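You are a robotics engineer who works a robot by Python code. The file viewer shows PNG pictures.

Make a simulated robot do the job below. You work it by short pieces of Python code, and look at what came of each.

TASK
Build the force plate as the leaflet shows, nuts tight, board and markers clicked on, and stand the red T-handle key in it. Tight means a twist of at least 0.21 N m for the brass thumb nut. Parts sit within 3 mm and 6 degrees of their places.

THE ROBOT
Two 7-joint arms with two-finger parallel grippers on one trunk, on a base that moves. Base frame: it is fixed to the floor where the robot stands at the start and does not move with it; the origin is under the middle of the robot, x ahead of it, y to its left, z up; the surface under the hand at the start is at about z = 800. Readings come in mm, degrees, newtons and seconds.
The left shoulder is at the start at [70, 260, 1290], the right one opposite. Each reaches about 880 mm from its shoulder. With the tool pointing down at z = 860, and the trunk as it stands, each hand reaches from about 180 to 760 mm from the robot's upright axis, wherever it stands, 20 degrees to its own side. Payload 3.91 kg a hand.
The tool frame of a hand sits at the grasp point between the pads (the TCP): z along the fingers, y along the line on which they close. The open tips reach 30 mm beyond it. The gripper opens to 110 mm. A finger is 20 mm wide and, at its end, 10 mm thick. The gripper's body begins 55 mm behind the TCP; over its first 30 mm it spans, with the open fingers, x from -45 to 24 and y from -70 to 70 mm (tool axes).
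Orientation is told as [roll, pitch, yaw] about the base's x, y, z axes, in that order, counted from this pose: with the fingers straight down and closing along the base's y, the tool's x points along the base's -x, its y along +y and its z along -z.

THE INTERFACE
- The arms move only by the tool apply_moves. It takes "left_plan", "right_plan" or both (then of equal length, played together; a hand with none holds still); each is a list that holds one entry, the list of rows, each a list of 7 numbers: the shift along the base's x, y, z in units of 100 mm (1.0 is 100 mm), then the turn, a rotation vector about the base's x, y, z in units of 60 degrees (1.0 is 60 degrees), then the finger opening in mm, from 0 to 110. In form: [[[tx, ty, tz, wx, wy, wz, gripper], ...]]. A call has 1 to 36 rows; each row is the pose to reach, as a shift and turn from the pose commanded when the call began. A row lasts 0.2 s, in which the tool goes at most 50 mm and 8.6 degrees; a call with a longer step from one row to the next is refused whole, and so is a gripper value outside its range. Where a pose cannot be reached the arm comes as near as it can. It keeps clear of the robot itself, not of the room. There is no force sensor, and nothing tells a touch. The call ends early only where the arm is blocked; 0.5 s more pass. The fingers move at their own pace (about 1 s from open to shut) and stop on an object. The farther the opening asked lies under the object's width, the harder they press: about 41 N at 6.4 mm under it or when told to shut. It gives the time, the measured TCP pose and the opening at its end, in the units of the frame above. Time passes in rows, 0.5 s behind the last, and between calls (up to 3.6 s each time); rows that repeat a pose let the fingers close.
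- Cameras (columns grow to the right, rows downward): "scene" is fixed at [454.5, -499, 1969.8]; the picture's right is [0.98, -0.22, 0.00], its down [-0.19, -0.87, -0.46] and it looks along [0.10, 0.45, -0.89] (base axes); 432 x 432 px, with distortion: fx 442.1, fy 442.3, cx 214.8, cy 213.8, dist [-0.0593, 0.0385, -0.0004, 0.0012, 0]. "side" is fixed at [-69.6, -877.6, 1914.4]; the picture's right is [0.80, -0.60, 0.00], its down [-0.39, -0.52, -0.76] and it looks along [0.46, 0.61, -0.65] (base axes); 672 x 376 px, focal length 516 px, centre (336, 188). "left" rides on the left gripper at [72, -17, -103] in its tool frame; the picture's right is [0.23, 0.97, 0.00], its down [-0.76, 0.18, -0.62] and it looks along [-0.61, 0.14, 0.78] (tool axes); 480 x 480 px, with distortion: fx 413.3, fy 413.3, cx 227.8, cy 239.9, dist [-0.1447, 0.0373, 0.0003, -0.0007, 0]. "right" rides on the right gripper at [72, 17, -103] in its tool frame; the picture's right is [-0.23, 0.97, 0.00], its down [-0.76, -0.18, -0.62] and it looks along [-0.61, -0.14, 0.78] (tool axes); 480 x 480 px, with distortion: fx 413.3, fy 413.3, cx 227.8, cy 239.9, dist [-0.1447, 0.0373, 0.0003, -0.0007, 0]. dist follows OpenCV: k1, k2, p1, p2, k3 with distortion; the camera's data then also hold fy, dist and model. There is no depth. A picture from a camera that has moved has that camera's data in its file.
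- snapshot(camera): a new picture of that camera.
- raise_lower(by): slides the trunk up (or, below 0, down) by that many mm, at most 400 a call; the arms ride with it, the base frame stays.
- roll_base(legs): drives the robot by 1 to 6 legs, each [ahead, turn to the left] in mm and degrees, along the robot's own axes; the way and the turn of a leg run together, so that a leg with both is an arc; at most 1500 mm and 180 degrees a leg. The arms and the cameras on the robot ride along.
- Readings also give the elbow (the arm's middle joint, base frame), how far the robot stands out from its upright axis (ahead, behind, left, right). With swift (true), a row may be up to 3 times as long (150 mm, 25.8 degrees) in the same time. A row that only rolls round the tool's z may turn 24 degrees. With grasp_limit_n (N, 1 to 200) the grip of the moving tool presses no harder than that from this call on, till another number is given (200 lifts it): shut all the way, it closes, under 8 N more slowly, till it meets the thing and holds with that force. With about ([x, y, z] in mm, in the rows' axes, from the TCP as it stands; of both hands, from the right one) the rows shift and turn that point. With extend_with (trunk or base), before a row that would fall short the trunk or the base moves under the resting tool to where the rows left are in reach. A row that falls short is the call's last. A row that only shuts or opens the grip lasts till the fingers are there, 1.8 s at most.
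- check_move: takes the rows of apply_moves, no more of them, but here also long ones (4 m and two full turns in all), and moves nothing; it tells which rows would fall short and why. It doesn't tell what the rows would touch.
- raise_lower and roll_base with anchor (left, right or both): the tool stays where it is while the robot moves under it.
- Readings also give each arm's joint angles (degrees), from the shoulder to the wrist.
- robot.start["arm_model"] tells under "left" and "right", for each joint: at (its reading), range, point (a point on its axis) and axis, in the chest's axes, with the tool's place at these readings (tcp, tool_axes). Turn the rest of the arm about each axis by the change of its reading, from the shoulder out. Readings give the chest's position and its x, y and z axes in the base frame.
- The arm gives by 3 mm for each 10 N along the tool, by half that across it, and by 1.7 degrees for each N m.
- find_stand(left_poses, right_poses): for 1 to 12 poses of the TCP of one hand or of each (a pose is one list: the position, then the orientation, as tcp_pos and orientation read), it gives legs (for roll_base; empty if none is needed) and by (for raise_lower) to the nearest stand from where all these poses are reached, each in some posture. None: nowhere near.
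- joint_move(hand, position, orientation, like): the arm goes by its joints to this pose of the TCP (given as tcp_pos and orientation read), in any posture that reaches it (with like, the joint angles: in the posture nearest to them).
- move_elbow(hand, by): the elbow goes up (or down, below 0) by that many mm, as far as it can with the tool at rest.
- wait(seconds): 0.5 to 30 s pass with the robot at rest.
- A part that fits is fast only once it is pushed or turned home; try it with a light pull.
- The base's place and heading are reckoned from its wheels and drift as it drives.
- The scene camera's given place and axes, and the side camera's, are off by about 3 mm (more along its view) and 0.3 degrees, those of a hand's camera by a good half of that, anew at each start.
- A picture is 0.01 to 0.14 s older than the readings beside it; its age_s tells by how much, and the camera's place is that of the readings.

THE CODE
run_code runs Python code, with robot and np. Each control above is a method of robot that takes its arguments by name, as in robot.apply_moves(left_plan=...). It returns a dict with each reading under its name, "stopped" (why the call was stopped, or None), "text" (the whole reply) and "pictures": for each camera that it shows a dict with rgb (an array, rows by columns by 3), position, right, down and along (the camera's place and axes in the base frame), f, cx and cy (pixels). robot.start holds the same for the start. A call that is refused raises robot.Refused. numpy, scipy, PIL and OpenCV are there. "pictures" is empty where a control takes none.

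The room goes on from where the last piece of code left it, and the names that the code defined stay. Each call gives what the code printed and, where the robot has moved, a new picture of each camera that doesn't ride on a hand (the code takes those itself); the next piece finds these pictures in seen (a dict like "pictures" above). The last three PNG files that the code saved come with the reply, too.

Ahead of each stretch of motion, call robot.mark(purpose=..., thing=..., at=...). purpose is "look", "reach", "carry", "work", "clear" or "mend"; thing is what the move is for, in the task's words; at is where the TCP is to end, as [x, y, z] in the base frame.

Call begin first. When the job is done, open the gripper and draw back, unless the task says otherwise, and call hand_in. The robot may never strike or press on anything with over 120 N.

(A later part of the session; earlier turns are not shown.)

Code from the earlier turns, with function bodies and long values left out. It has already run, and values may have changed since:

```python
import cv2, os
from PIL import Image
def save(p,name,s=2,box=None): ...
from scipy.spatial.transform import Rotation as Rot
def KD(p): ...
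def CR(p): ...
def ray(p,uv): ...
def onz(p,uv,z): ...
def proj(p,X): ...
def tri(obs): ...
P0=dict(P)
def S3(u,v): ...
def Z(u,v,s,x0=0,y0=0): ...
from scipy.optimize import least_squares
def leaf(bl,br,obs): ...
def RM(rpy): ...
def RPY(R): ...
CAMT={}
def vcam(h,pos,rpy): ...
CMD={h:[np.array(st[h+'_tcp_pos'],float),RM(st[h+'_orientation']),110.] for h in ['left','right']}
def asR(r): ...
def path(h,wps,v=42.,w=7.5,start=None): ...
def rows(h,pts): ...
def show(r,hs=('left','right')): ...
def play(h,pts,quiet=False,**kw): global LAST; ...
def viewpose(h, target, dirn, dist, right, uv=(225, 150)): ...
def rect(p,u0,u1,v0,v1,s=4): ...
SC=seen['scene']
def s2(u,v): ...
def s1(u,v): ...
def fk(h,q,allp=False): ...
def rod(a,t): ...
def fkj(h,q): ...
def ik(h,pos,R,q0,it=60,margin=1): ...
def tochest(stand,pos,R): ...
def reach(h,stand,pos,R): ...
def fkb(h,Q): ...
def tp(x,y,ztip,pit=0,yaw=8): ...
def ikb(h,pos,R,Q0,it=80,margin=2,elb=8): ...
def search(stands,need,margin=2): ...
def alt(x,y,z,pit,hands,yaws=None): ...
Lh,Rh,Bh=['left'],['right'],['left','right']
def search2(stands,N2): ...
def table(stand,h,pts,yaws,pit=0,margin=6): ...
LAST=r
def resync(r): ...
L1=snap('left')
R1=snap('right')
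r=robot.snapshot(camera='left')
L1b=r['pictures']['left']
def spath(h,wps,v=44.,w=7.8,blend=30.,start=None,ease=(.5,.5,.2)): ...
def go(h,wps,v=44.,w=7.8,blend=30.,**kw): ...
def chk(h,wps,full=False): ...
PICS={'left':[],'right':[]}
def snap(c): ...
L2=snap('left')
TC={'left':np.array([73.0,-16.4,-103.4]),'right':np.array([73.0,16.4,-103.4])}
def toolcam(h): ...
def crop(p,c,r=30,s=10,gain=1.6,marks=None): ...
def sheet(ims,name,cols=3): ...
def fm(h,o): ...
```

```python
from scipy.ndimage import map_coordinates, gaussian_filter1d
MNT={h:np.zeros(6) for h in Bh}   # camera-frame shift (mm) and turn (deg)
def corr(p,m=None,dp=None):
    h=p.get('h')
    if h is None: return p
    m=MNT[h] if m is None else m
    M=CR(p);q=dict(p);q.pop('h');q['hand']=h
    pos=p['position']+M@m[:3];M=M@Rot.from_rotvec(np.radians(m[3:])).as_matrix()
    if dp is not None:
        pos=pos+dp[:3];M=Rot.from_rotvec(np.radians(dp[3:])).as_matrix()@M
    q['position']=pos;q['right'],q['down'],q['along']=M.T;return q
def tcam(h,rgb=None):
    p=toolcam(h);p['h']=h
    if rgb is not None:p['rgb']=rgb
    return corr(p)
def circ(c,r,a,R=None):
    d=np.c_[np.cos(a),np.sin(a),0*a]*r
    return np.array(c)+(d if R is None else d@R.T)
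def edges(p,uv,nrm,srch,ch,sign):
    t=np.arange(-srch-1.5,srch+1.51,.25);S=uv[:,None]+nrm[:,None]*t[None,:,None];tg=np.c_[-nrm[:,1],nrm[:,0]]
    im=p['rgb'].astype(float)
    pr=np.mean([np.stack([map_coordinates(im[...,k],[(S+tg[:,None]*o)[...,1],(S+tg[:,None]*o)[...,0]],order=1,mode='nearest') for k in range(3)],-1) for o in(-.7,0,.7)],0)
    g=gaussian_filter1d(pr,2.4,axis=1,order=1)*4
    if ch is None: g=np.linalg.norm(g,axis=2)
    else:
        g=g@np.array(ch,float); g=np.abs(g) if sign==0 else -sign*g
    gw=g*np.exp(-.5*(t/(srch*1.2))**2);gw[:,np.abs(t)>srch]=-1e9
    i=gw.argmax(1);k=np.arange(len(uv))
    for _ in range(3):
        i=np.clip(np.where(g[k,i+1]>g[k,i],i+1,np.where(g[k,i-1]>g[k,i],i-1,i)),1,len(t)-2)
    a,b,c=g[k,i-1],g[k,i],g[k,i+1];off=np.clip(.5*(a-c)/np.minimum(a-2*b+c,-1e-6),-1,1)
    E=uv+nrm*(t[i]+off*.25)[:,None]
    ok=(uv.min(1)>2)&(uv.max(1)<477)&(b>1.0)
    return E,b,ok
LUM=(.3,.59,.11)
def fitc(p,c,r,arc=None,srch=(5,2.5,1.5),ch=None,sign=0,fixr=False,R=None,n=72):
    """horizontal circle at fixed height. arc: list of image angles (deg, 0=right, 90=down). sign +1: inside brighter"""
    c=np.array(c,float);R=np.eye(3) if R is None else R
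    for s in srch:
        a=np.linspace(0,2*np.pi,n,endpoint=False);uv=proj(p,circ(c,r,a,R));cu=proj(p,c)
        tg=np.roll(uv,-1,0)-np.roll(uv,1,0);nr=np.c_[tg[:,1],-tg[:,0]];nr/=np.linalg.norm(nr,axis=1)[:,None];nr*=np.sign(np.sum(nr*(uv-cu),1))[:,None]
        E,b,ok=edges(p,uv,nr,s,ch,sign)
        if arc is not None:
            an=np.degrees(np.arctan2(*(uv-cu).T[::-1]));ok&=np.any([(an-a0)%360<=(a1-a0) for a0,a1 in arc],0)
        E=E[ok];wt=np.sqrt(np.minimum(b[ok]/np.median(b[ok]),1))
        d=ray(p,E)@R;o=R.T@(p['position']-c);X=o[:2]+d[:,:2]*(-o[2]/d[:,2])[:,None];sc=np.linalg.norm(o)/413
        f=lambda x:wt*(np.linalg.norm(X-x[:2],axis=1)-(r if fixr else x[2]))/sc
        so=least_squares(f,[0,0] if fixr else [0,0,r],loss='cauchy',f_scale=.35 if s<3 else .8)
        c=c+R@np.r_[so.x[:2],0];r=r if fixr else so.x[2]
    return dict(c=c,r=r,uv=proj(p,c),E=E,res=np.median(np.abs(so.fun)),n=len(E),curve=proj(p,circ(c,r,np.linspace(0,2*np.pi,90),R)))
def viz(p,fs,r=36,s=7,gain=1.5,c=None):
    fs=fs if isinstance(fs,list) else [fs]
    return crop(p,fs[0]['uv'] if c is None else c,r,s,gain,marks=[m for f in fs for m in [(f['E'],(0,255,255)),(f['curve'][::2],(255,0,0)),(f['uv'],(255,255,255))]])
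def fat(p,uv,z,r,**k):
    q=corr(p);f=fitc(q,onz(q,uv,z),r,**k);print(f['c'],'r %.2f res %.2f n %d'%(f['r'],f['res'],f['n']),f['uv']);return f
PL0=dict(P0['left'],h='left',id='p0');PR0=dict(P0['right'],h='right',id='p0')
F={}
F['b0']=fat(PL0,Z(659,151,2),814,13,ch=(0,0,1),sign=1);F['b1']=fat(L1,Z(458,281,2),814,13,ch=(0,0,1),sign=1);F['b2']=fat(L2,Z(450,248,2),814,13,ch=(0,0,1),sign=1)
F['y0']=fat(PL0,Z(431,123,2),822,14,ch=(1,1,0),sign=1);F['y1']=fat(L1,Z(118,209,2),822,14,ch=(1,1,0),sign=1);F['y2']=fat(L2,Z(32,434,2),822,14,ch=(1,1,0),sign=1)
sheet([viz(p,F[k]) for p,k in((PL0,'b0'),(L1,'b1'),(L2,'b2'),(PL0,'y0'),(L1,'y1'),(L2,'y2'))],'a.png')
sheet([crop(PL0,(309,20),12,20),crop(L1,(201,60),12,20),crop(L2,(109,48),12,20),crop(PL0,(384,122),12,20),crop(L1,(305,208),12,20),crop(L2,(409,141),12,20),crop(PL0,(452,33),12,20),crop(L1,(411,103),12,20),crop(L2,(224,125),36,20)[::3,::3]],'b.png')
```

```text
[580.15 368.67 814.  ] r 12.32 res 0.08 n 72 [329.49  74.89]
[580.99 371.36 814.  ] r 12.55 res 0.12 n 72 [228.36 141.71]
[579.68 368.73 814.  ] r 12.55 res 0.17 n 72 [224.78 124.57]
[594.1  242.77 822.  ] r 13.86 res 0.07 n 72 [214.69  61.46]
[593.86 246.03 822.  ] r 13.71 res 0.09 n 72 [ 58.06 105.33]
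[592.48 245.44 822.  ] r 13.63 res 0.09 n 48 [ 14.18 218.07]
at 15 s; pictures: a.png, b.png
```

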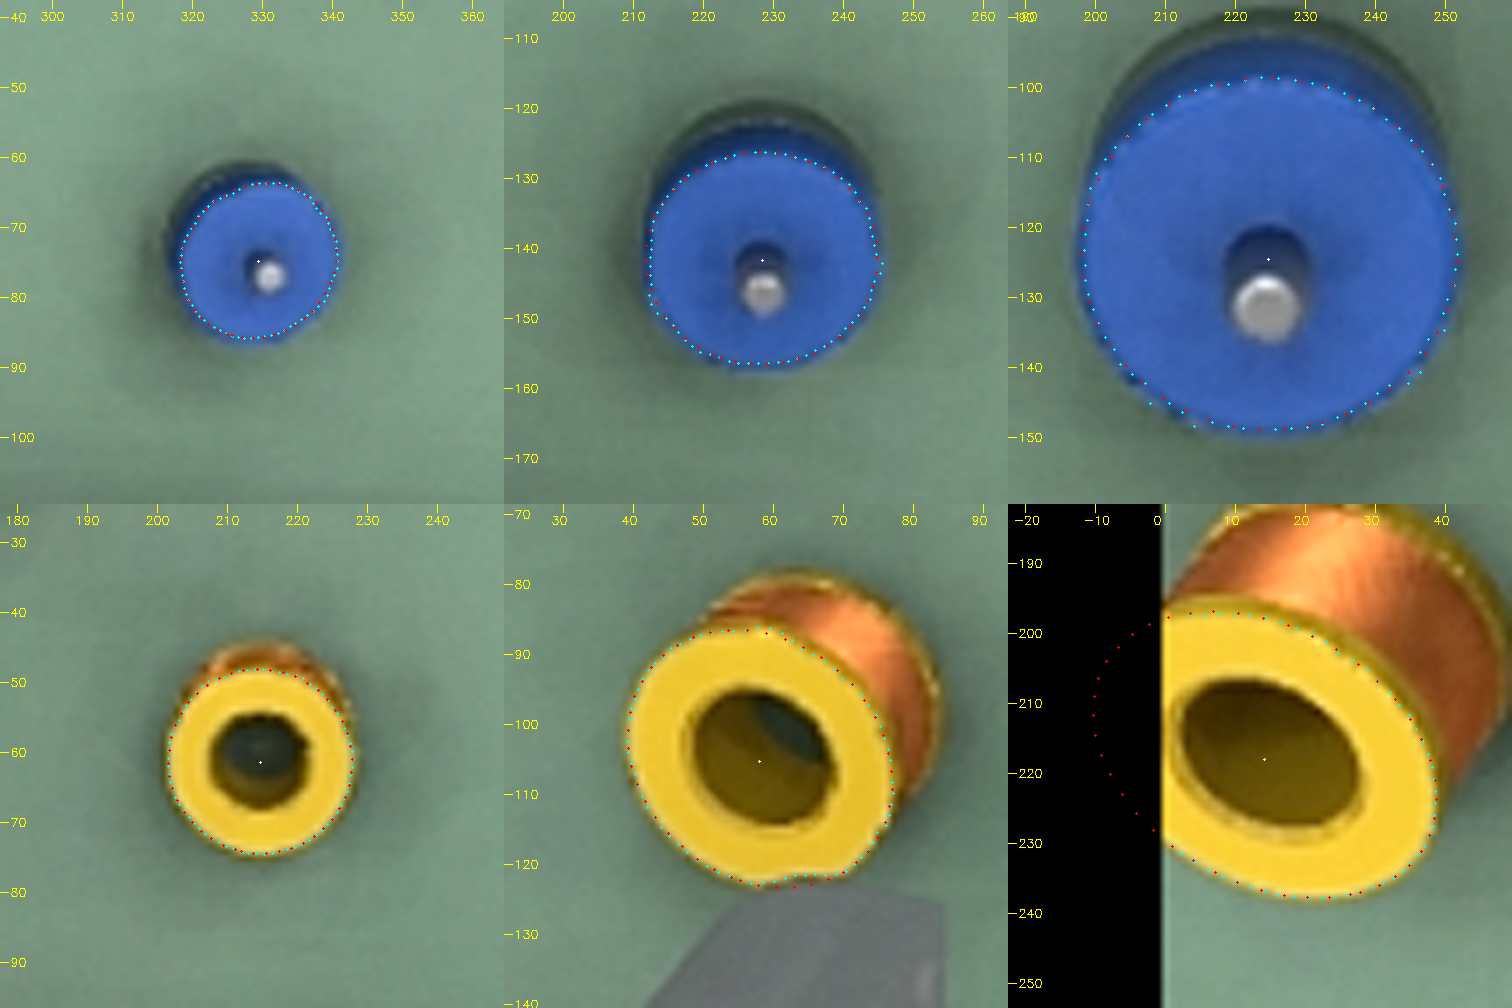

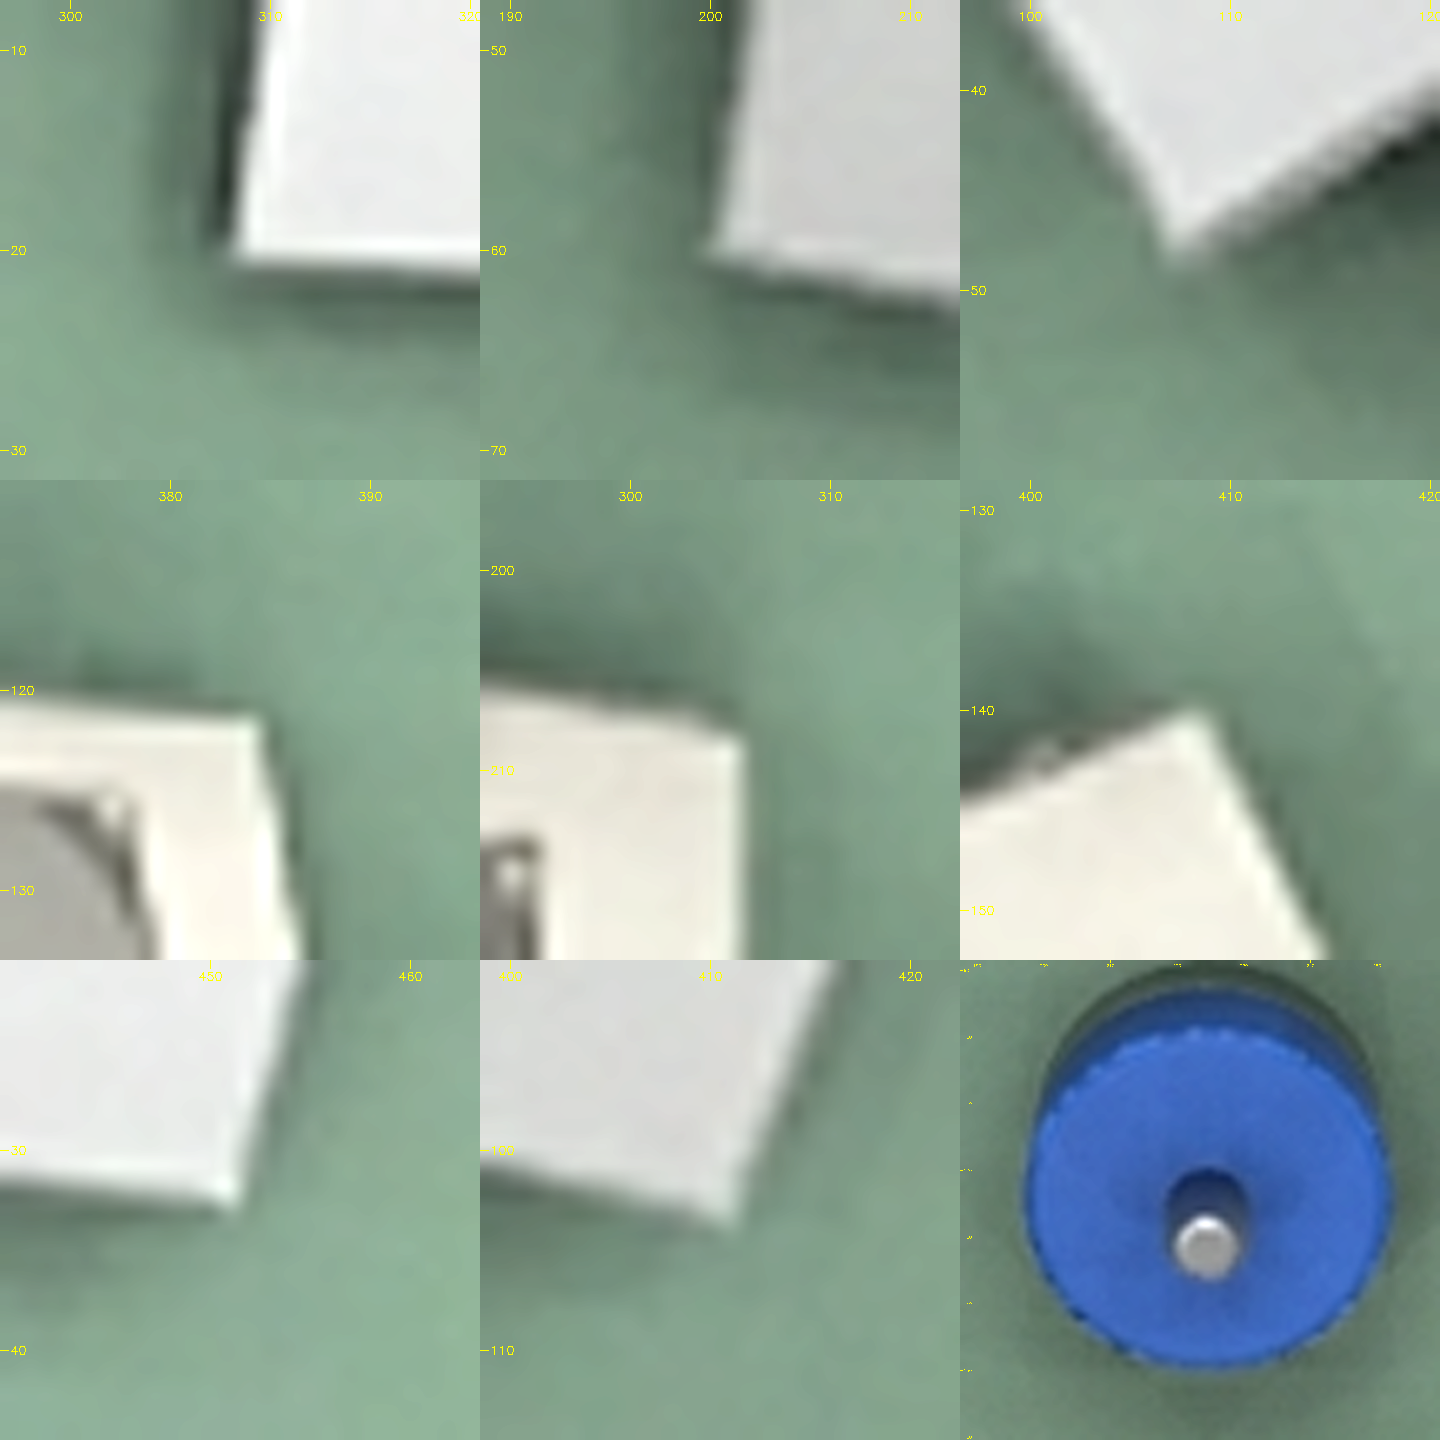

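```python
OBS={};XYZ={};ZG={};ZP={}
FING={'left':[(109.8,-1,1,(84.5,125.7)),(109.8,-1,-1,(83.7,171.5)),(109.8,1,1,(380.5,187)),(109.8,1,-1,(359.5,226)),(46.4,-1,1,(174.3,142.8)),(46.4,1,1,(302.8,170.3)),(46.4,1,-1,(287,211))],
'right':[(110,-1,1,(78.5,176.5)),(110,-1,-1,(99,218)),(110,1,1,(379.5,113)),(110,1,-1,(380.3,161))]}
def key(p): return (p['h'],p['id'])
def add(n,p,uv,z=None,sg=.3):
    OBS.setdefault(n,{})[key(p)]=(p,np.array(uv,float),sg)
    if n not in XYZ: XYZ[n]=onz(corr(p),uv,z)
def addc(n,p,r,uv=None,z=None,sg=.25,**k):
    q=cam(p)
    c=XYZ[n] if uv is None else onz(q,uv,z if z is not None else XYZ[n][2])
    f=fitc(q,c,r,**k);add(n,p,f['uv'],c[2],sg);f['p']=p
    print(n,key(p),f['c'],'r %.2f res %.2f n %d'%(f['r'],f['res'],f['n']));return f
DP={};ODO=np.zeros(3)
def cam(p,m=None,dp=None,odo=None):
    q=corr(p,m,DP.get(key(p)) if dp is None else dp)
    if p['id']=='p0':
        o=ODO if odo is None else odo;Rz=rod([0,0,1],np.radians(o[2]));c0=np.array([170,-110,0])
        q['position']=Rz@(q['position']-c0)+c0+np.r_[o[:2],0]
        for k in('right','down','along'):q[k]=Rz@q[k]
    return q
def pj(pos,M,X):
    x=(X-pos)@M;u=x[...,0]/x[...,2];v=x[...,1]/x[...,2];r2=u*u+v*v;k=1-.1447*r2+.0373*r2*r2
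    return np.stack([413.3*(u*k+2*.0003*u*v-.0007*(r2+2*u*u))+227.8,413.3*(v*k+.0003*(r2+2*v*v)-2*.0007*u*v)+239.9],-1)
SIG=[.3,.04];FP=np.array([9.3,30,0.])
def ba(verbose=True):
    global ODO,FP
    from scipy.sparse import lil_matrix
    names=list(OBS);pk={}
    for n in names:
        for k,(p,uv,sg) in OBS[n].items(): pk[k]=p
    ks=list(pk);ki={k:i for i,k in enumerate(ks)};ni={n:i for i,n in enumerate(names)}
    O=[(ki[k],ni[n],uv,sg) for n in names for k,(p,uv,sg) in OBS[n].items()]
    ok=np.array([o[0] for o in O]);on=np.array([o[1] for o in O]);ouv=np.array([o[2] for o in O]);osg=np.array([o[3] for o in O])
    PP=np.array([pk[k]['position'] for k in ks]);MM=np.array([CR(pk[k]) for k in ks]);hi=np.array([Bh.index(k[0]) for k in ks]);pre=np.array([k[1]=='p0' for k in ks])
    grp={}
    for n,g in ZG.items():
        if n in ni: grp.setdefault(g,[]).append(ni[n])
    zp=[(ni[n],)+v for n,v in ZP.items() if n in ni];X0=np.array([XYZ[n] for n in names])
    x0=np.r_[MNT['left'],MNT['right'],ODO,FP,np.ravel([DP.get(k,np.zeros(6)) for k in ks]),X0.ravel()]
    def un(x): return x[:12].reshape(2,6),x[12:15],x[15:18],x[18:18+6*len(ks)].reshape(-1,6),x[18+6*len(ks):].reshape(-1,3)
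    def f(x,parts=False):
        m,odo,fp,dp,X=un(x);Rm=Rot.from_rotvec(np.radians(m[:,3:])).as_matrix()
        pos=PP+np.einsum('nij,nj->ni',MM,m[hi,:3])+dp[:,:3];M=Rot.from_rotvec(np.radians(dp[:,3:])).as_matrix()@MM@Rm[hi]
        Rz=rod([0,0,1],np.radians(odo[2]));c0=np.array([170,-110,0]);pos[pre]=(pos[pre]-c0)@Rz.T+c0+np.r_[odo[:2],0];M[pre]=Rz@M[pre]
        xc=np.einsum('ni,nij->nj',X[on]-pos[ok],M[ok]);e=pj(np.zeros(3),np.eye(3),xc)-ouv
        ef=[]
        for j,h in enumerate(Bh):
            Xf=np.array([[sx*fp[0],sy*(o/2+fp[2]),fp[1]] for o,sy,sx,uv in FING[h]])
            ef.append(pj(TC[h]+CAMT[h][1]@m[j,:3],CAMT[h][1]@Rm[j],Xf)-np.array([a[3] for a in FING[h]]))
        ef=np.vstack(ef)
        if parts: return e,ef
        eo=(e/osg[:,None]).ravel();eo=np.sign(eo)*np.sqrt(2*4*(np.sqrt(1+eo**2/4)-1))
        return np.r_[eo,ef.ravel()/.9,(m/np.r_[[1.8]*3,[.25]*3]).ravel(),odo/[3,3,.5],(fp-[9.5,30,0])/[1,.7,.4],(dp/np.repeat(SIG,3)).ravel(),(X-X0).ravel()/50,
            [(X[i,2]-X[g,2].mean())/.1 for g in grp.values() for i in g],[(X[i,2]-z)/s for i,z,s in zp]]
    x=x0.copy()
    for it in range(6):
        r0=f(x);J=np.array([(f(x+np.eye(1,len(x),i)[0]*1e-4)-r0)/1e-4 for i in range(len(x))]).T
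        H=J.T@J;dx=-np.linalg.solve(H,J.T@r0);x=x+dx
        if np.abs(dx).max()<.01:break
    sd=np.sqrt(np.diag(np.linalg.inv(H)))
    m,ODO,FP,dp,X=un(x);sm,so,sf,sdp,sX=un(sd)
    for j,h in enumerate(Bh): MNT[h]=m[j].copy()
    for k,d in zip(ks,dp): DP[k]=d.copy()
    for n,xx in zip(names,X): XYZ[n]=xx.copy()
    e,ef=f(x,True)
    print('L',m[0],'+-',sm[0]);print('R',m[1],'+-',sm[1]);print('odo',ODO,'finger',FP,'rms px',np.sqrt((e**2).mean()),'finger rms',np.sqrt((ef**2).mean()),'dp rms',np.sqrt((dp**2).mean(0)))
    for i in np.where(np.abs(e).max(1)>2.5*osg)[0]: print('  outlier',names[on[i]],ks[ok[i]],e[i])
    if verbose:
        for n,s in zip(names,sX):
            if verbose is True or n in verbose: print(f'  {n:8s}',XYZ[n],'+-',s,len(OBS[n]))
for n,k,z in(('cb','b',814),('yc','y',822)):
    for p,i in((PL0,0),(L1,1),(L2,2)): add(n,p,F[k+str(i)]['uv'],z,.25)
for n,z,l in(('pc1',805,[(308.1,20.5),(199.9,60.5),(107.2,48.8)]),('lc',801,[(384.3,121.2),(305.8,208.3),(408.5,139.8)]),('pc2',805,[(451.4,32.9),(411.1,103.8)])):
    for p,uv in zip((PL0,L1,L2),l): add(n,p,uv,z,.5)
fs=[]
BL=dict(ch=(-1,0,1),sign=1);RD=dict(ch=(1,-.5,0),sign=1);YE=dict(ch=(1,1,-1),sign=1);GR=dict(ch=(-1,1,-.3),sign=1)
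fs+=[addc('bc',PL0,14,Z(937,189,2),822,**BL),addc('bc',L1,14,Z(849,381,2),822,**BL)]
fs+=[addc('cr',PL0,12.5,Z(77,53,2),814,**RD),addc('cr',R1,12.5,Z(865,52,2),814,**RD)]
fs+=[addc('cy',PL0,12.5,Z(322,29,2),814,**YE),addc('cy',PR0,12.5,Z(938,228,2),814,**YE)]
fs+=[addc('bc2',PR0,14,Z(266,349,2),822,**BL),addc('bc2',R1,14,Z(280,41,2),822,**BL)]
fs+=[addc('m1',PR0,11,Z(502,438,2),812,**RD),addc('m1',R1,11,Z(551,199,2),812,**RD),addc('m2',PR0,11,Z(536,495,2),812,**RD),addc('m2',R1,11,Z(580,284,2),812,**RD)]
fs+=[addc('rc',PR0,7,Z(333,430,2),822,ch=(1,0,0),sign=-1,srch=(2,1.5)),addc('rc',R1,7,Z(347,164,2),822,ch=(1,0,0),sign=-1,srch=(2,1.5))]
fs+=[addc('cg',R1,12.5,Z(599,389,2),814,**GR)]
sheet([viz(f['p'],f,20,7) for f in fs],'a.png',5)
ZG.update(cb='c',cr='c',cy='c',cg='c',yc='coil',bc='coil',bc2='coil',rc='coil',m1='m',m2='m',pc1='pl',pc2='pl')
ba()
```

```text
bc ('left', 'p0') [556.02 531.52 822.  ] r 13.91 res 0.21 n 55
bc ('left', 0) [556.46 534.52 822.  ] r 14.19 res 0.33 n 72
cr ('left', 'p0') [597.22  51.9  814.  ] r 12.65 res 0.07 n 72
cr ('right', 0) [590.97  50.28 814.  ] r 12.95 res 0.08 n 72
cy ('left', 'p0') [560.83 178.66 814.  ] r 12.82 res 0.09 n 62
cy ('right', 'p0') [557.05 177.62 814.  ] r 13.17 res 0.07 n 56
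bc2 ('right', 'p0') [ 542.84 -286.3   822.  ] r 13.91 res 0.11 n 72
bc2 ('right', 0) [ 542.64 -286.69  822.  ] r 13.80 res 0.05 n 72
m1 ('right', 'p0') [ 664.22 -142.74  812.  ] r 11.94 res 0.08 n 72
m1 ('right', 0) [ 661.45 -142.32  812.  ] r 11.78 res 0.11 n 72
m2 ('right', 'p0') [ 726.07 -127.34  812.  ] r 11.69 res 0.07 n 72
m2 ('right', 0) [ 722.89 -126.68  812.  ] r 11.79 res 0.13 n 72
rc ('right', 'p0') [ 618.97 -262.78  822.  ] r 7.01 res 0.10 n 72
rc ('right', 0) [ 618.44 -263.06  822.  ] r 7.30 res 0.09 n 72
cg ('right', 0) [ 805.23 -117.75  814.  ] r 13.89 res 0.35 n 72
L [-3.01 -0.65 -1.32  0.47  0.06  0.31] +- [0.41 0.52 0.85 0.13 0.13 0.12]
R [ 0.32  2.    1.02  0.15  0.   -0.13] +- [0.43 0.52 0.79 0.12 0.13 0.11]
odo [-0.61  1.86 -0.16] finger [ 9.47 30.14  0.43] rms px 0.07798014892632363 finger rms 0.4517289955648293 dp rms [0.39 0.17 0.14 0.02 0.04 0.01]
  cb       [576.99 367.26 814.09] +- [0.56 0.36 1.17] 3
  yc       [590.97 241.35 818.31] +- [0.53 0.46 1.03] 3
  pc1      [529.19 327.54 808.05] +- [0.52 0.43 1.28] 3
  lc       [614.54 454.68 804.97] +- [1.3  0.97 2.4 ] 3
  pc2      [498.79 484.26 808.05] +- [0.67 0.84 1.29] 2
  bc       [554.71 533.13 818.31] +- [0.68 0.9  1.04] 2
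  cr       [591.67  50.55 814.08] +- [0.86 0.77 1.17] 2
  cy       [556.42 177.33 814.09] +- [0.67 0.56 1.18] 2
  bc2      [ 544.35 -287.45  818.3 ] +- [1.02 0.99 1.04] 2
  m1       [ 661.1  -142.22  815.42] +- [1.12 0.88 1.76] 2
  m2       [ 722.1  -126.75  815.43] +- [1.28 0.92 1.76] 2
  rc       [ 620.72 -263.55  818.31] +- [1.06 0.98 1.04] 2
  cg       [ 805.83 -117.3   814.08] +- [1.33 1.07 1.18] 1
at 15 s; pictures: a.png
```

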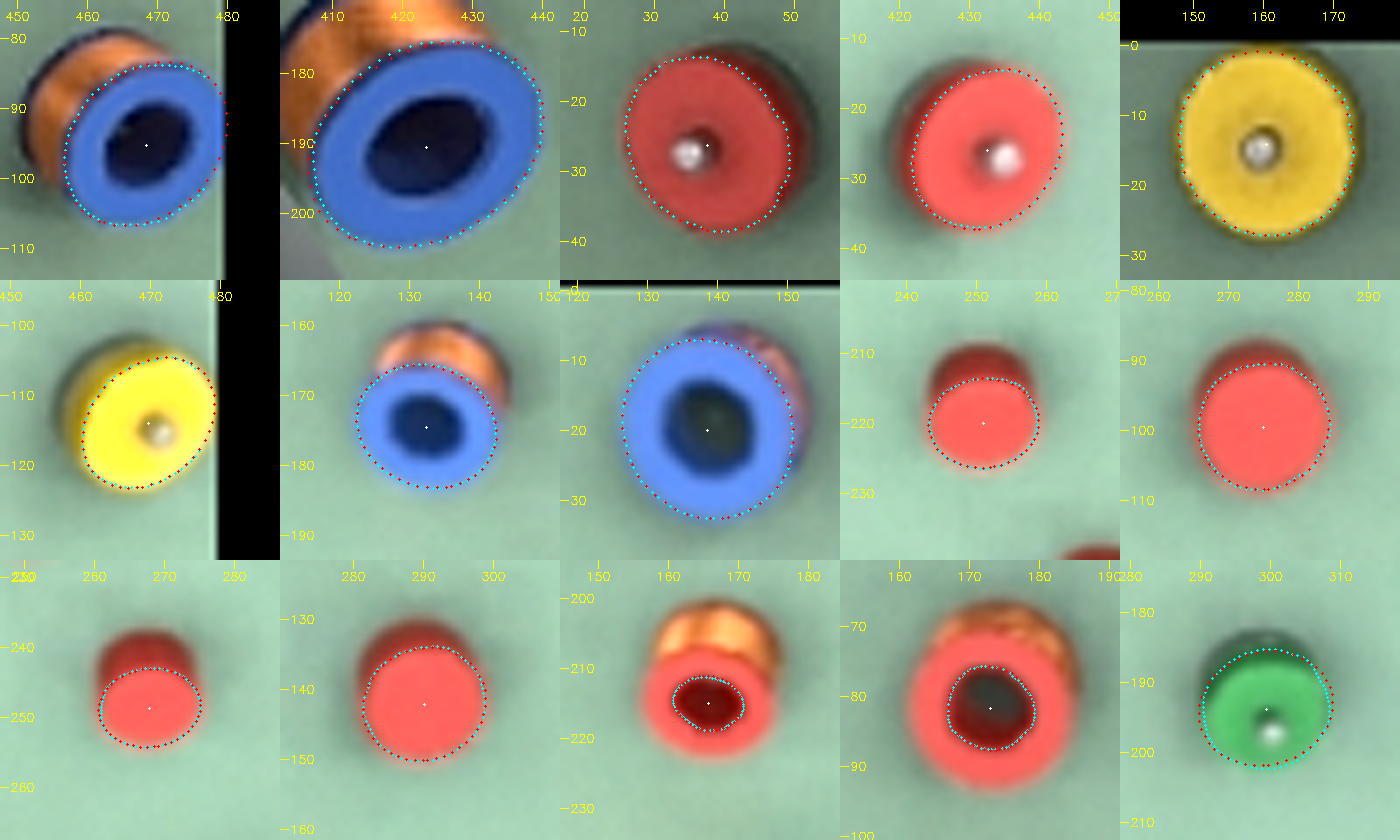

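```python
def grip(h,g,**kw):
    p,R,_=CMD[h];return play(h,[(p,R,g)],**kw)
robot.mark(purpose='reach',thing='blue load cell',at=[577,367.3,837])
go('left',[((577,367.3,862),None,40,30),((577,367.3,837),None,40,15)])
L3=snap('left')
f=addc('cb',L3,12.5,ch=(0,0,1),sign=1)
Image.fromarray(viz(L3,f,100,5)).save('a.png')
ba(['cb'])
def intool(p,X):
    q=cam(p);t=tcam(p['h']);return t['position']+CR(t)@(CR(q).T@(np.array(X)-q['position']))
print(intool(L3,XYZ['cb']))
```

```text
left pos [577.3, 368.0, 836.4] ori [-0.2, -0.1, -29.9] open 40.3 err [ 0.3  0.7 -0.6] q [82.6, 55.5, -121.1, 96.2, -53.2, -7.7, 94.2]
t 16.2 stopped None chest [170.4, -109.0, 1291.0]
cb ('left', 2) [576.74 366.01 814.09] r 12.79 res 0.89 n 28
L [-2.65 -0.5  -1.38  0.52 -0.05  0.25] +- [0.38 0.5  0.85 0.12 0.12 0.11]
R [ 0.44  2.    0.97  0.15 -0.04 -0.13] +- [0.42 0.52 0.79 0.12 0.13 0.11]
odo [-0.53  1.99 -0.14] finger [ 9.47 30.17  0.46] rms px 0.08229167213290402 finger rms 0.4506307908238864 dp rms [0.36 0.3  0.13 0.03 0.03 0.01]
  cb       [576.65 366.68 814.53] +- [0.54 0.27 1.08] 4
[-1.74 -0.81 21.61]
at 16 s; pictures: scene, side, a.png
```

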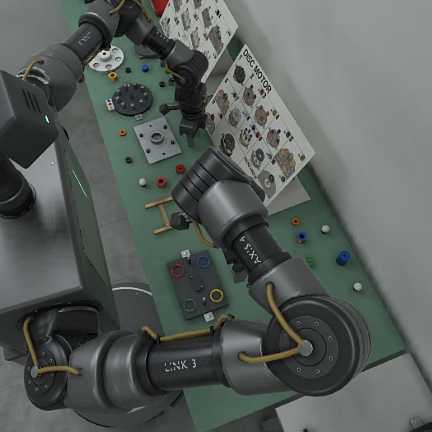

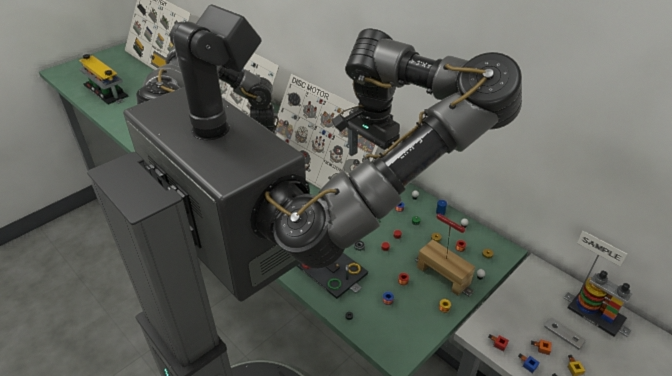

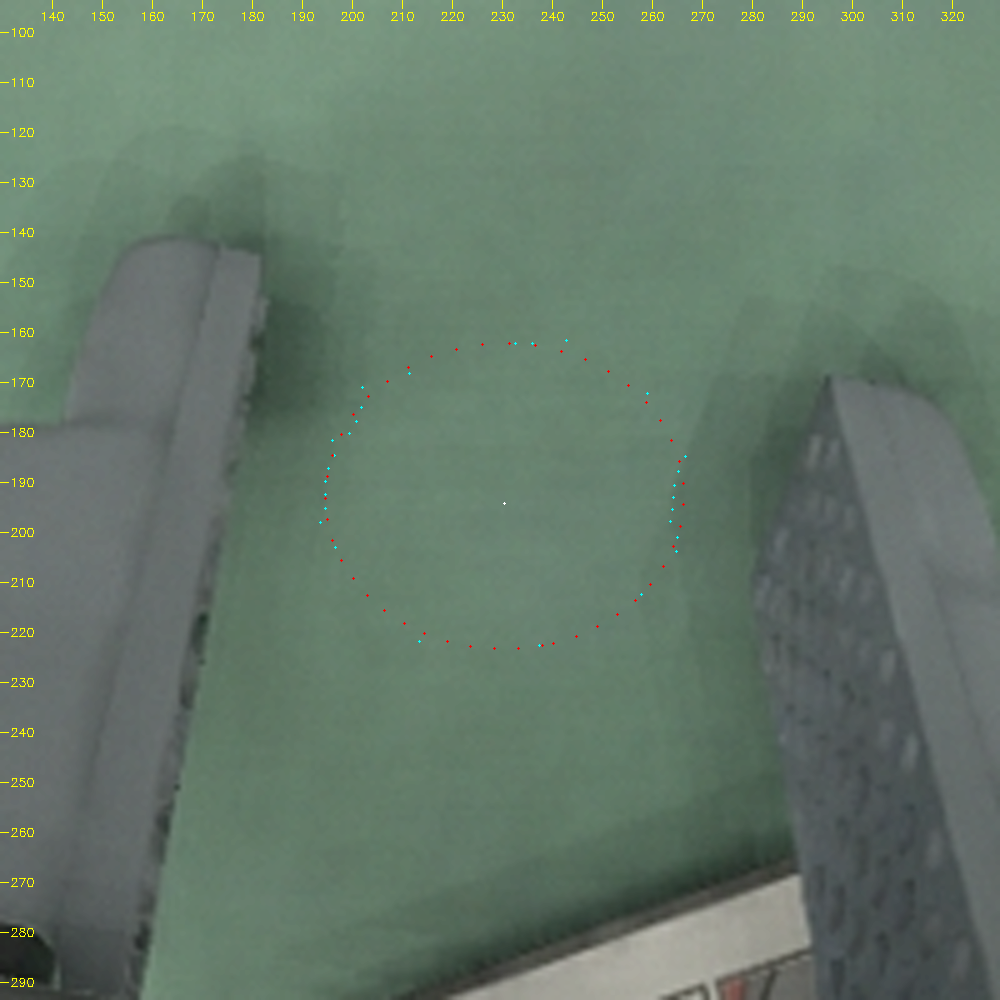

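```python
del OBS['cb'][key(L3)];DP.pop(key(L3),None)
L3b=robot.snapshot(camera='left')['pictures']['left']
Image.fromarray(np.hstack([L3['rgb'],L3b['rgb']])).resize((1728,864)).save('l.png')
sc=robot.snapshot(camera='scene')['pictures']['scene']
Image.fromarray(np.hstack([crop(SC,(190,145),60,7,1.3),crop(sc,(190,145),60,7,1.3)])).save('a.png')
ba(['cb'])
```

```text
L [-3.01 -0.64 -1.32  0.47  0.06  0.31] +- [0.41 0.52 0.85 0.13 0.13 0.12]
R [ 0.32  2.    1.02  0.15  0.   -0.13] +- [0.43 0.52 0.79 0.12 0.13 0.11]
odo [-0.61  1.86 -0.16] finger [ 9.47 30.14  0.43] rms px 0.07801801791977993 finger rms 0.45158407451518046 dp rms [0.39 0.17 0.14 0.02 0.04 0.01]
  cb       [576.99 367.26 814.09] +- [0.56 0.36 1.17] 3
at 16 s; pictures: l.png, a.png
```

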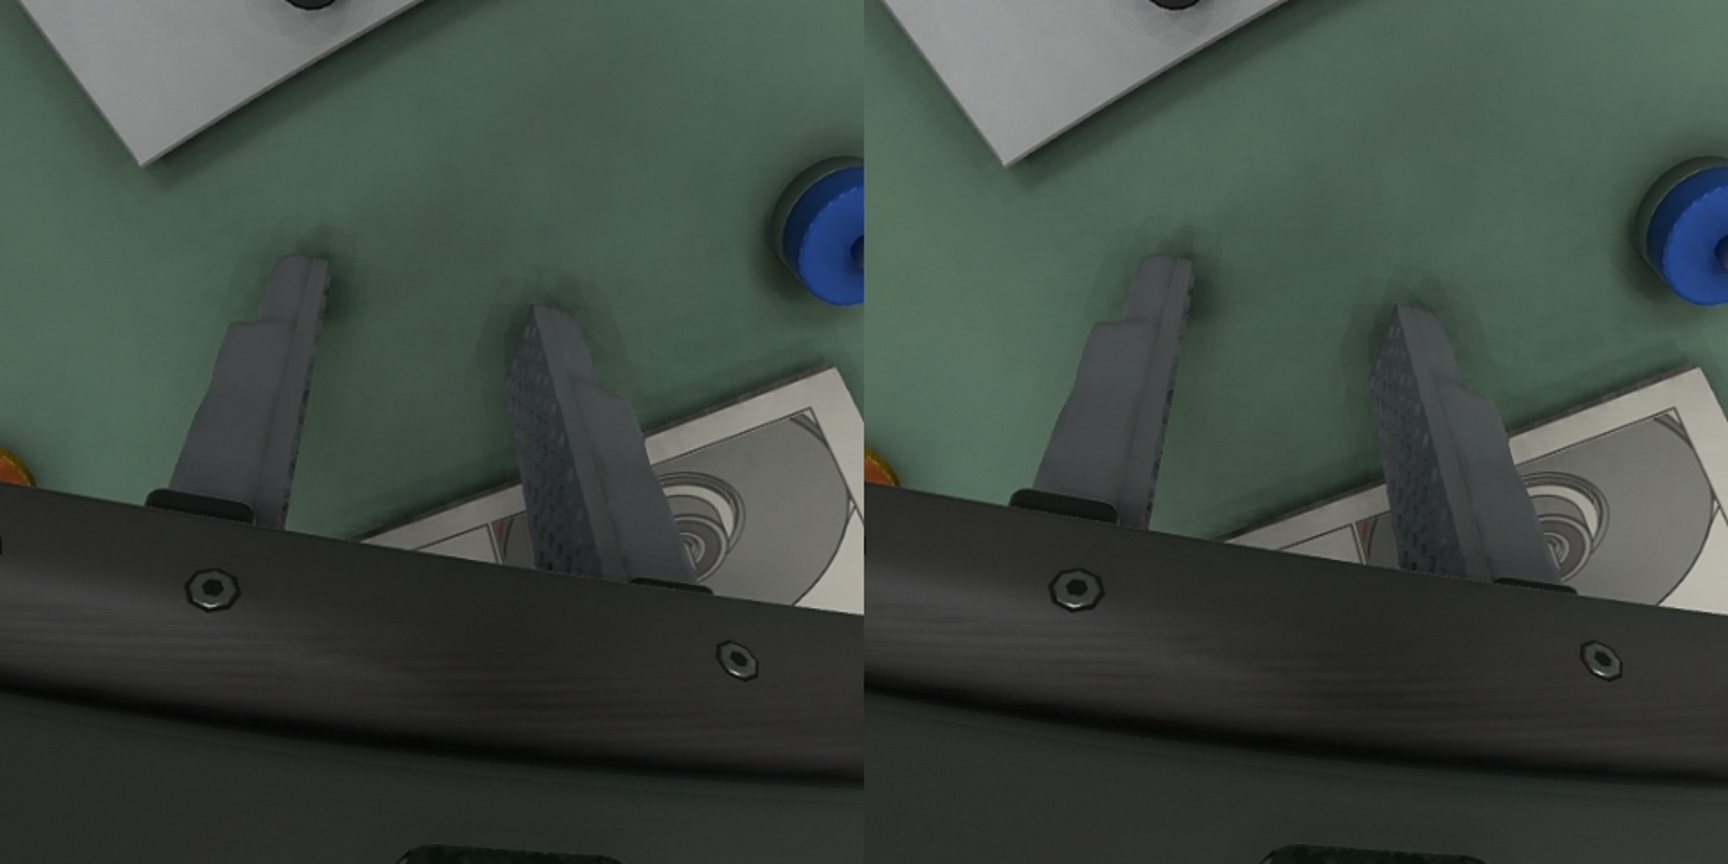

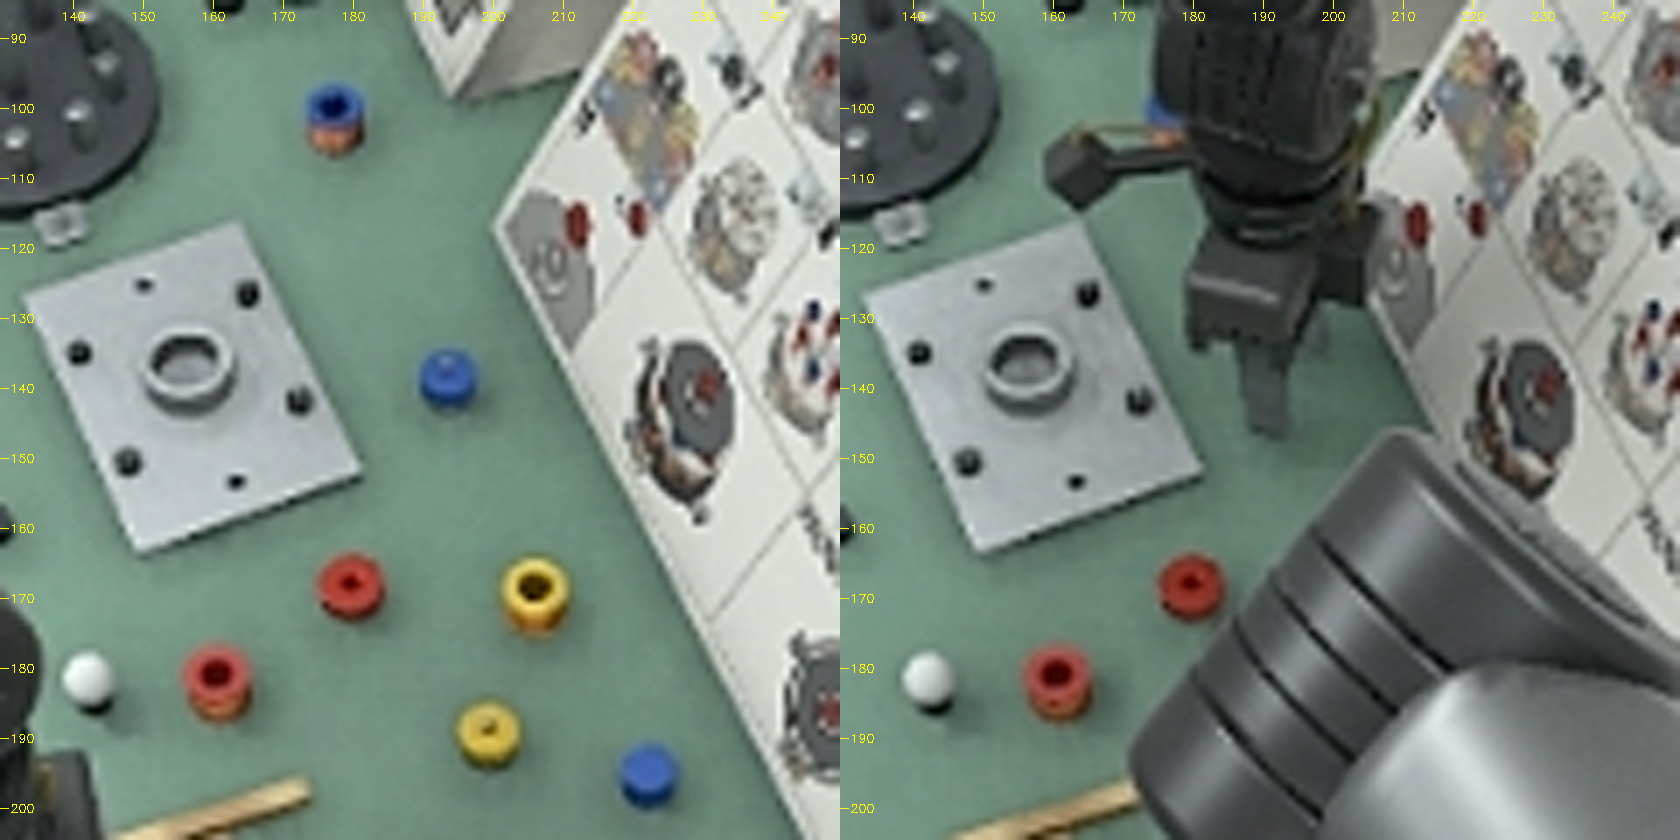

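```python
add('pc1',L3,(78.7,92.6),808,1.0)
f=addc('cb2',L3,12.55,(478,135),814.1,ch=(0,0,1),sign=1,fixr=True,srch=(8,4,2,1.5));ZG['cb2']='c'
print('pred plate corner',proj(cam(L3),XYZ['pc1']),'leaflet corner',proj(cam(L3),XYZ['lc']))
sheet([viz(L3,f,48,8),crop(L3,(79,92),12,32)],'a.png',2)
```

```text
cb2 ('left', 2) [577.98 454.3  814.1 ] r 12.55 res 0.19 n 34
pred plate corner [76.49 97.06] leaflet corner [464.24 206.23]
at 16 s; pictures: a.png
```

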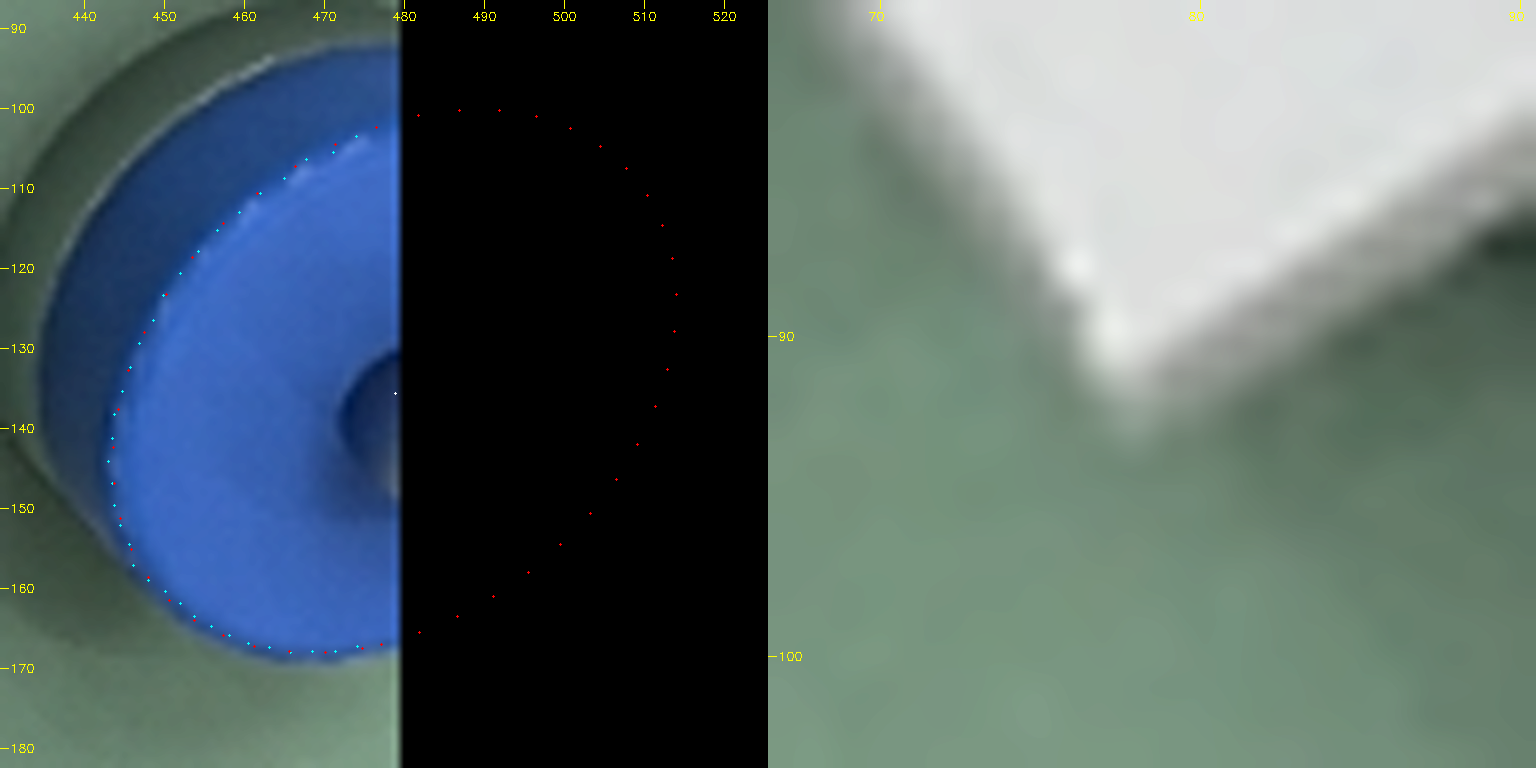

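```python
add('pc1',L3,(77.6,91.6),808,.6);add('lc',L3,(464.4,204.0),801,.8)
robot.mark(purpose='mend',thing='blue load cell',at=[578,454,872])
go('left',[((577,372,875),None,42),((578,454,875),(0,0,-10),42)],blend=20)
L4=snap('left')
f=addc('cb2',L4,12.55,ch=(0,0,1),sign=1,srch=(8,4,2,1.5))
ba(['cb','cb2','pc1','lc'])
Image.fromarray(viz(L4,f,240,2,1.3,c=(240,240))).save('a.png')
```

```text
left pos [577.3, 456.7, 870.9] ori [-0.3, 0.1, -10.0] open 42.4 err [-0.7  2.7 -4.1] q [87.4, 62.6, -120.2, 88.0, -57.5, 0.1, 100.5]
t 17.8 stopped None chest [171.3, -109.3, 1290.7]
cb2 ('left', 3) [578.28 453.94 814.1 ] r 12.54 res 0.28 n 72
L [-3.19 -0.29 -1.01  0.61  0.13  0.3 ] +- [0.38 0.5  0.81 0.12 0.12 0.11]
R [ 0.28  2.13  1.19  0.21  0.02 -0.15] +- [0.4  0.52 0.78 0.12 0.12 0.11]
odo [-0.53  1.96 -0.18] finger [ 9.44 30.13  0.37] rms px 0.19401988138275045 finger rms 0.47026890310653074 dp rms [0.33 0.18 0.11 0.02 0.03 0.01]
  cb       [576.51 367.41 813.88] +- [0.51 0.29 1.04] 3
  pc1      [528.75 327.62 806.77] +- [0.45 0.39 1.13] 4
  lc       [614.07 454.78 804.55] +- [1.03 0.67 1.68] 4
  cb2      [578.53 454.1  813.89] +- [0.56 0.33 1.04] 2
at 18 s; pictures: scene, side, a.png
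```

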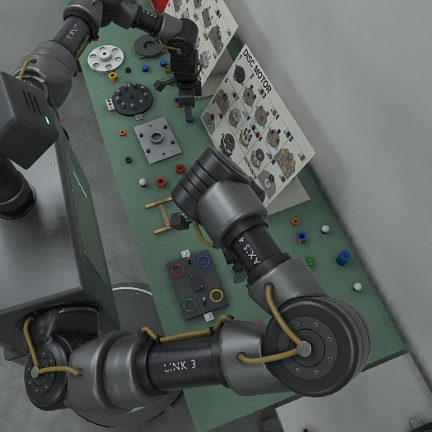

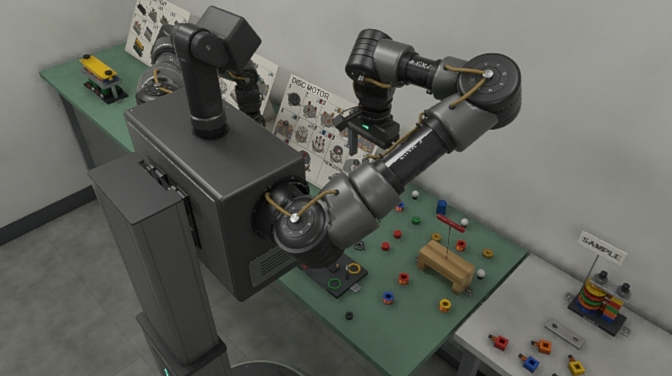

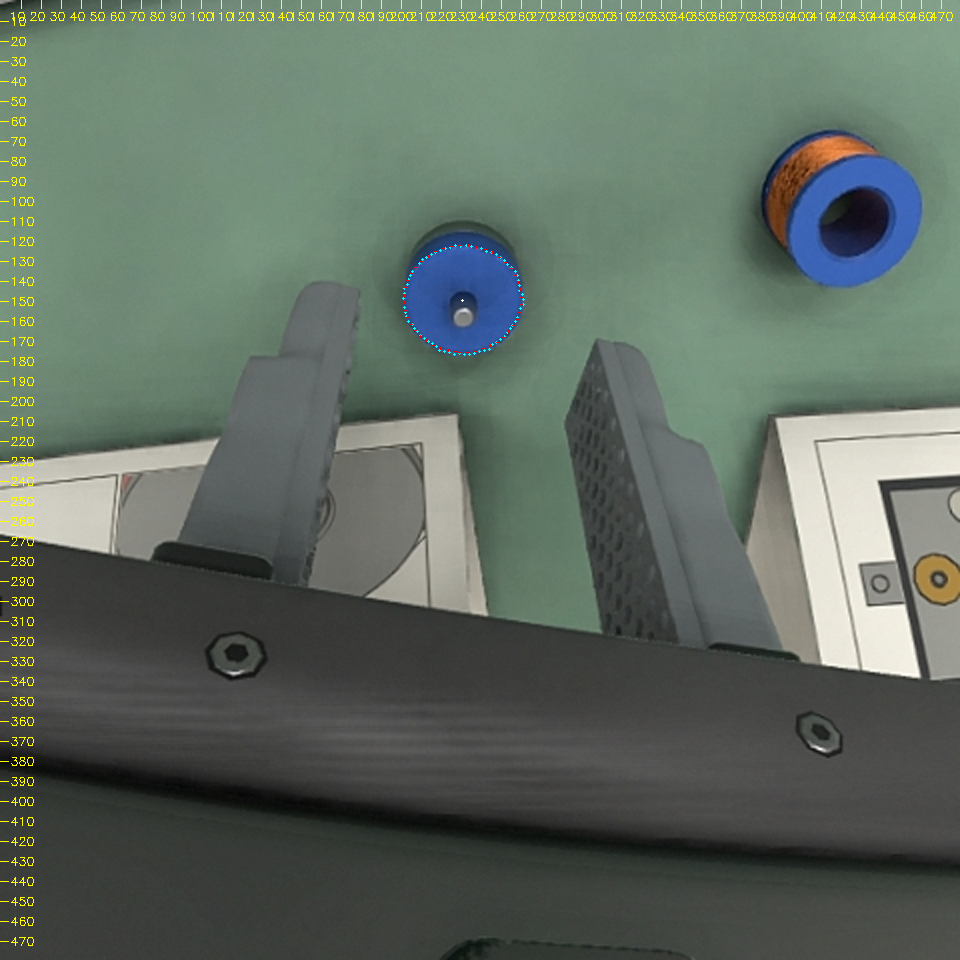

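```python
def tcp_of(p,raw=False):
    h=p['h'];q=p if raw else cam(p);t=toolcam(h) if raw else tcam(h)
    R=CR(q)@CR(t).T;return q['position']-R@t['position'],R
for p in PICS['left']:
    t,R=tcp_of(p,True);print(p['id'],'cam-tcp',t,RPY(R),'read',p['tcp'],'cmd',p['cmd'],p['age_s'])
L5=snap('left');t,R=tcp_of(L5,True);print(t,RPY(R))
f=addc('cb2',L5,12.55,ch=(0,0,1),sign=1,srch=(8,4,2,1.5));print(f['uv'],OBS['cb2'][key(L4)][1])
r=robot.check_move(left_plan=[[[0,0,0,0,0,0,42]]]);print(r.keys(),r['text'])
```

```text
0 cam-tcp [524.82 347.2  999.82] [ 0.37 -0.17  8.41] read [524.3 346.7 999.6] cmd [524.3 346.7 999.6] 0.031
1 cam-tcp [578.02 370.49 893.99] [ -0.15  -0.1  -30.06] read [577.9 370.5 894.2] cmd [578. 371. 895.] 0.044
2 cam-tcp [575.39 367.83 836.13] [ -0.17  -0.14 -29.99] read [577.3 368.  836.4] cmd [577.  367.3 837. ] 0.017
3 cam-tcp [576.53 454.86 872.21] [ -0.26   0.02 -10.05] read [577.3 456.7 870.9] cmd [578. 454. 875.] 0.024
[576.53 454.86 872.21] [ -0.26   0.02 -10.05]
cb2 ('left', 4) [578.36 453.97 813.89] r 12.55 res 0.29 n 72
[230.98 150.  ] [230.96 149.97]
dict_keys(['stopped', 'text', 'every row is in reach', 'pictures']) every row is in reach
at 18 s; pictures: scene, side
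```

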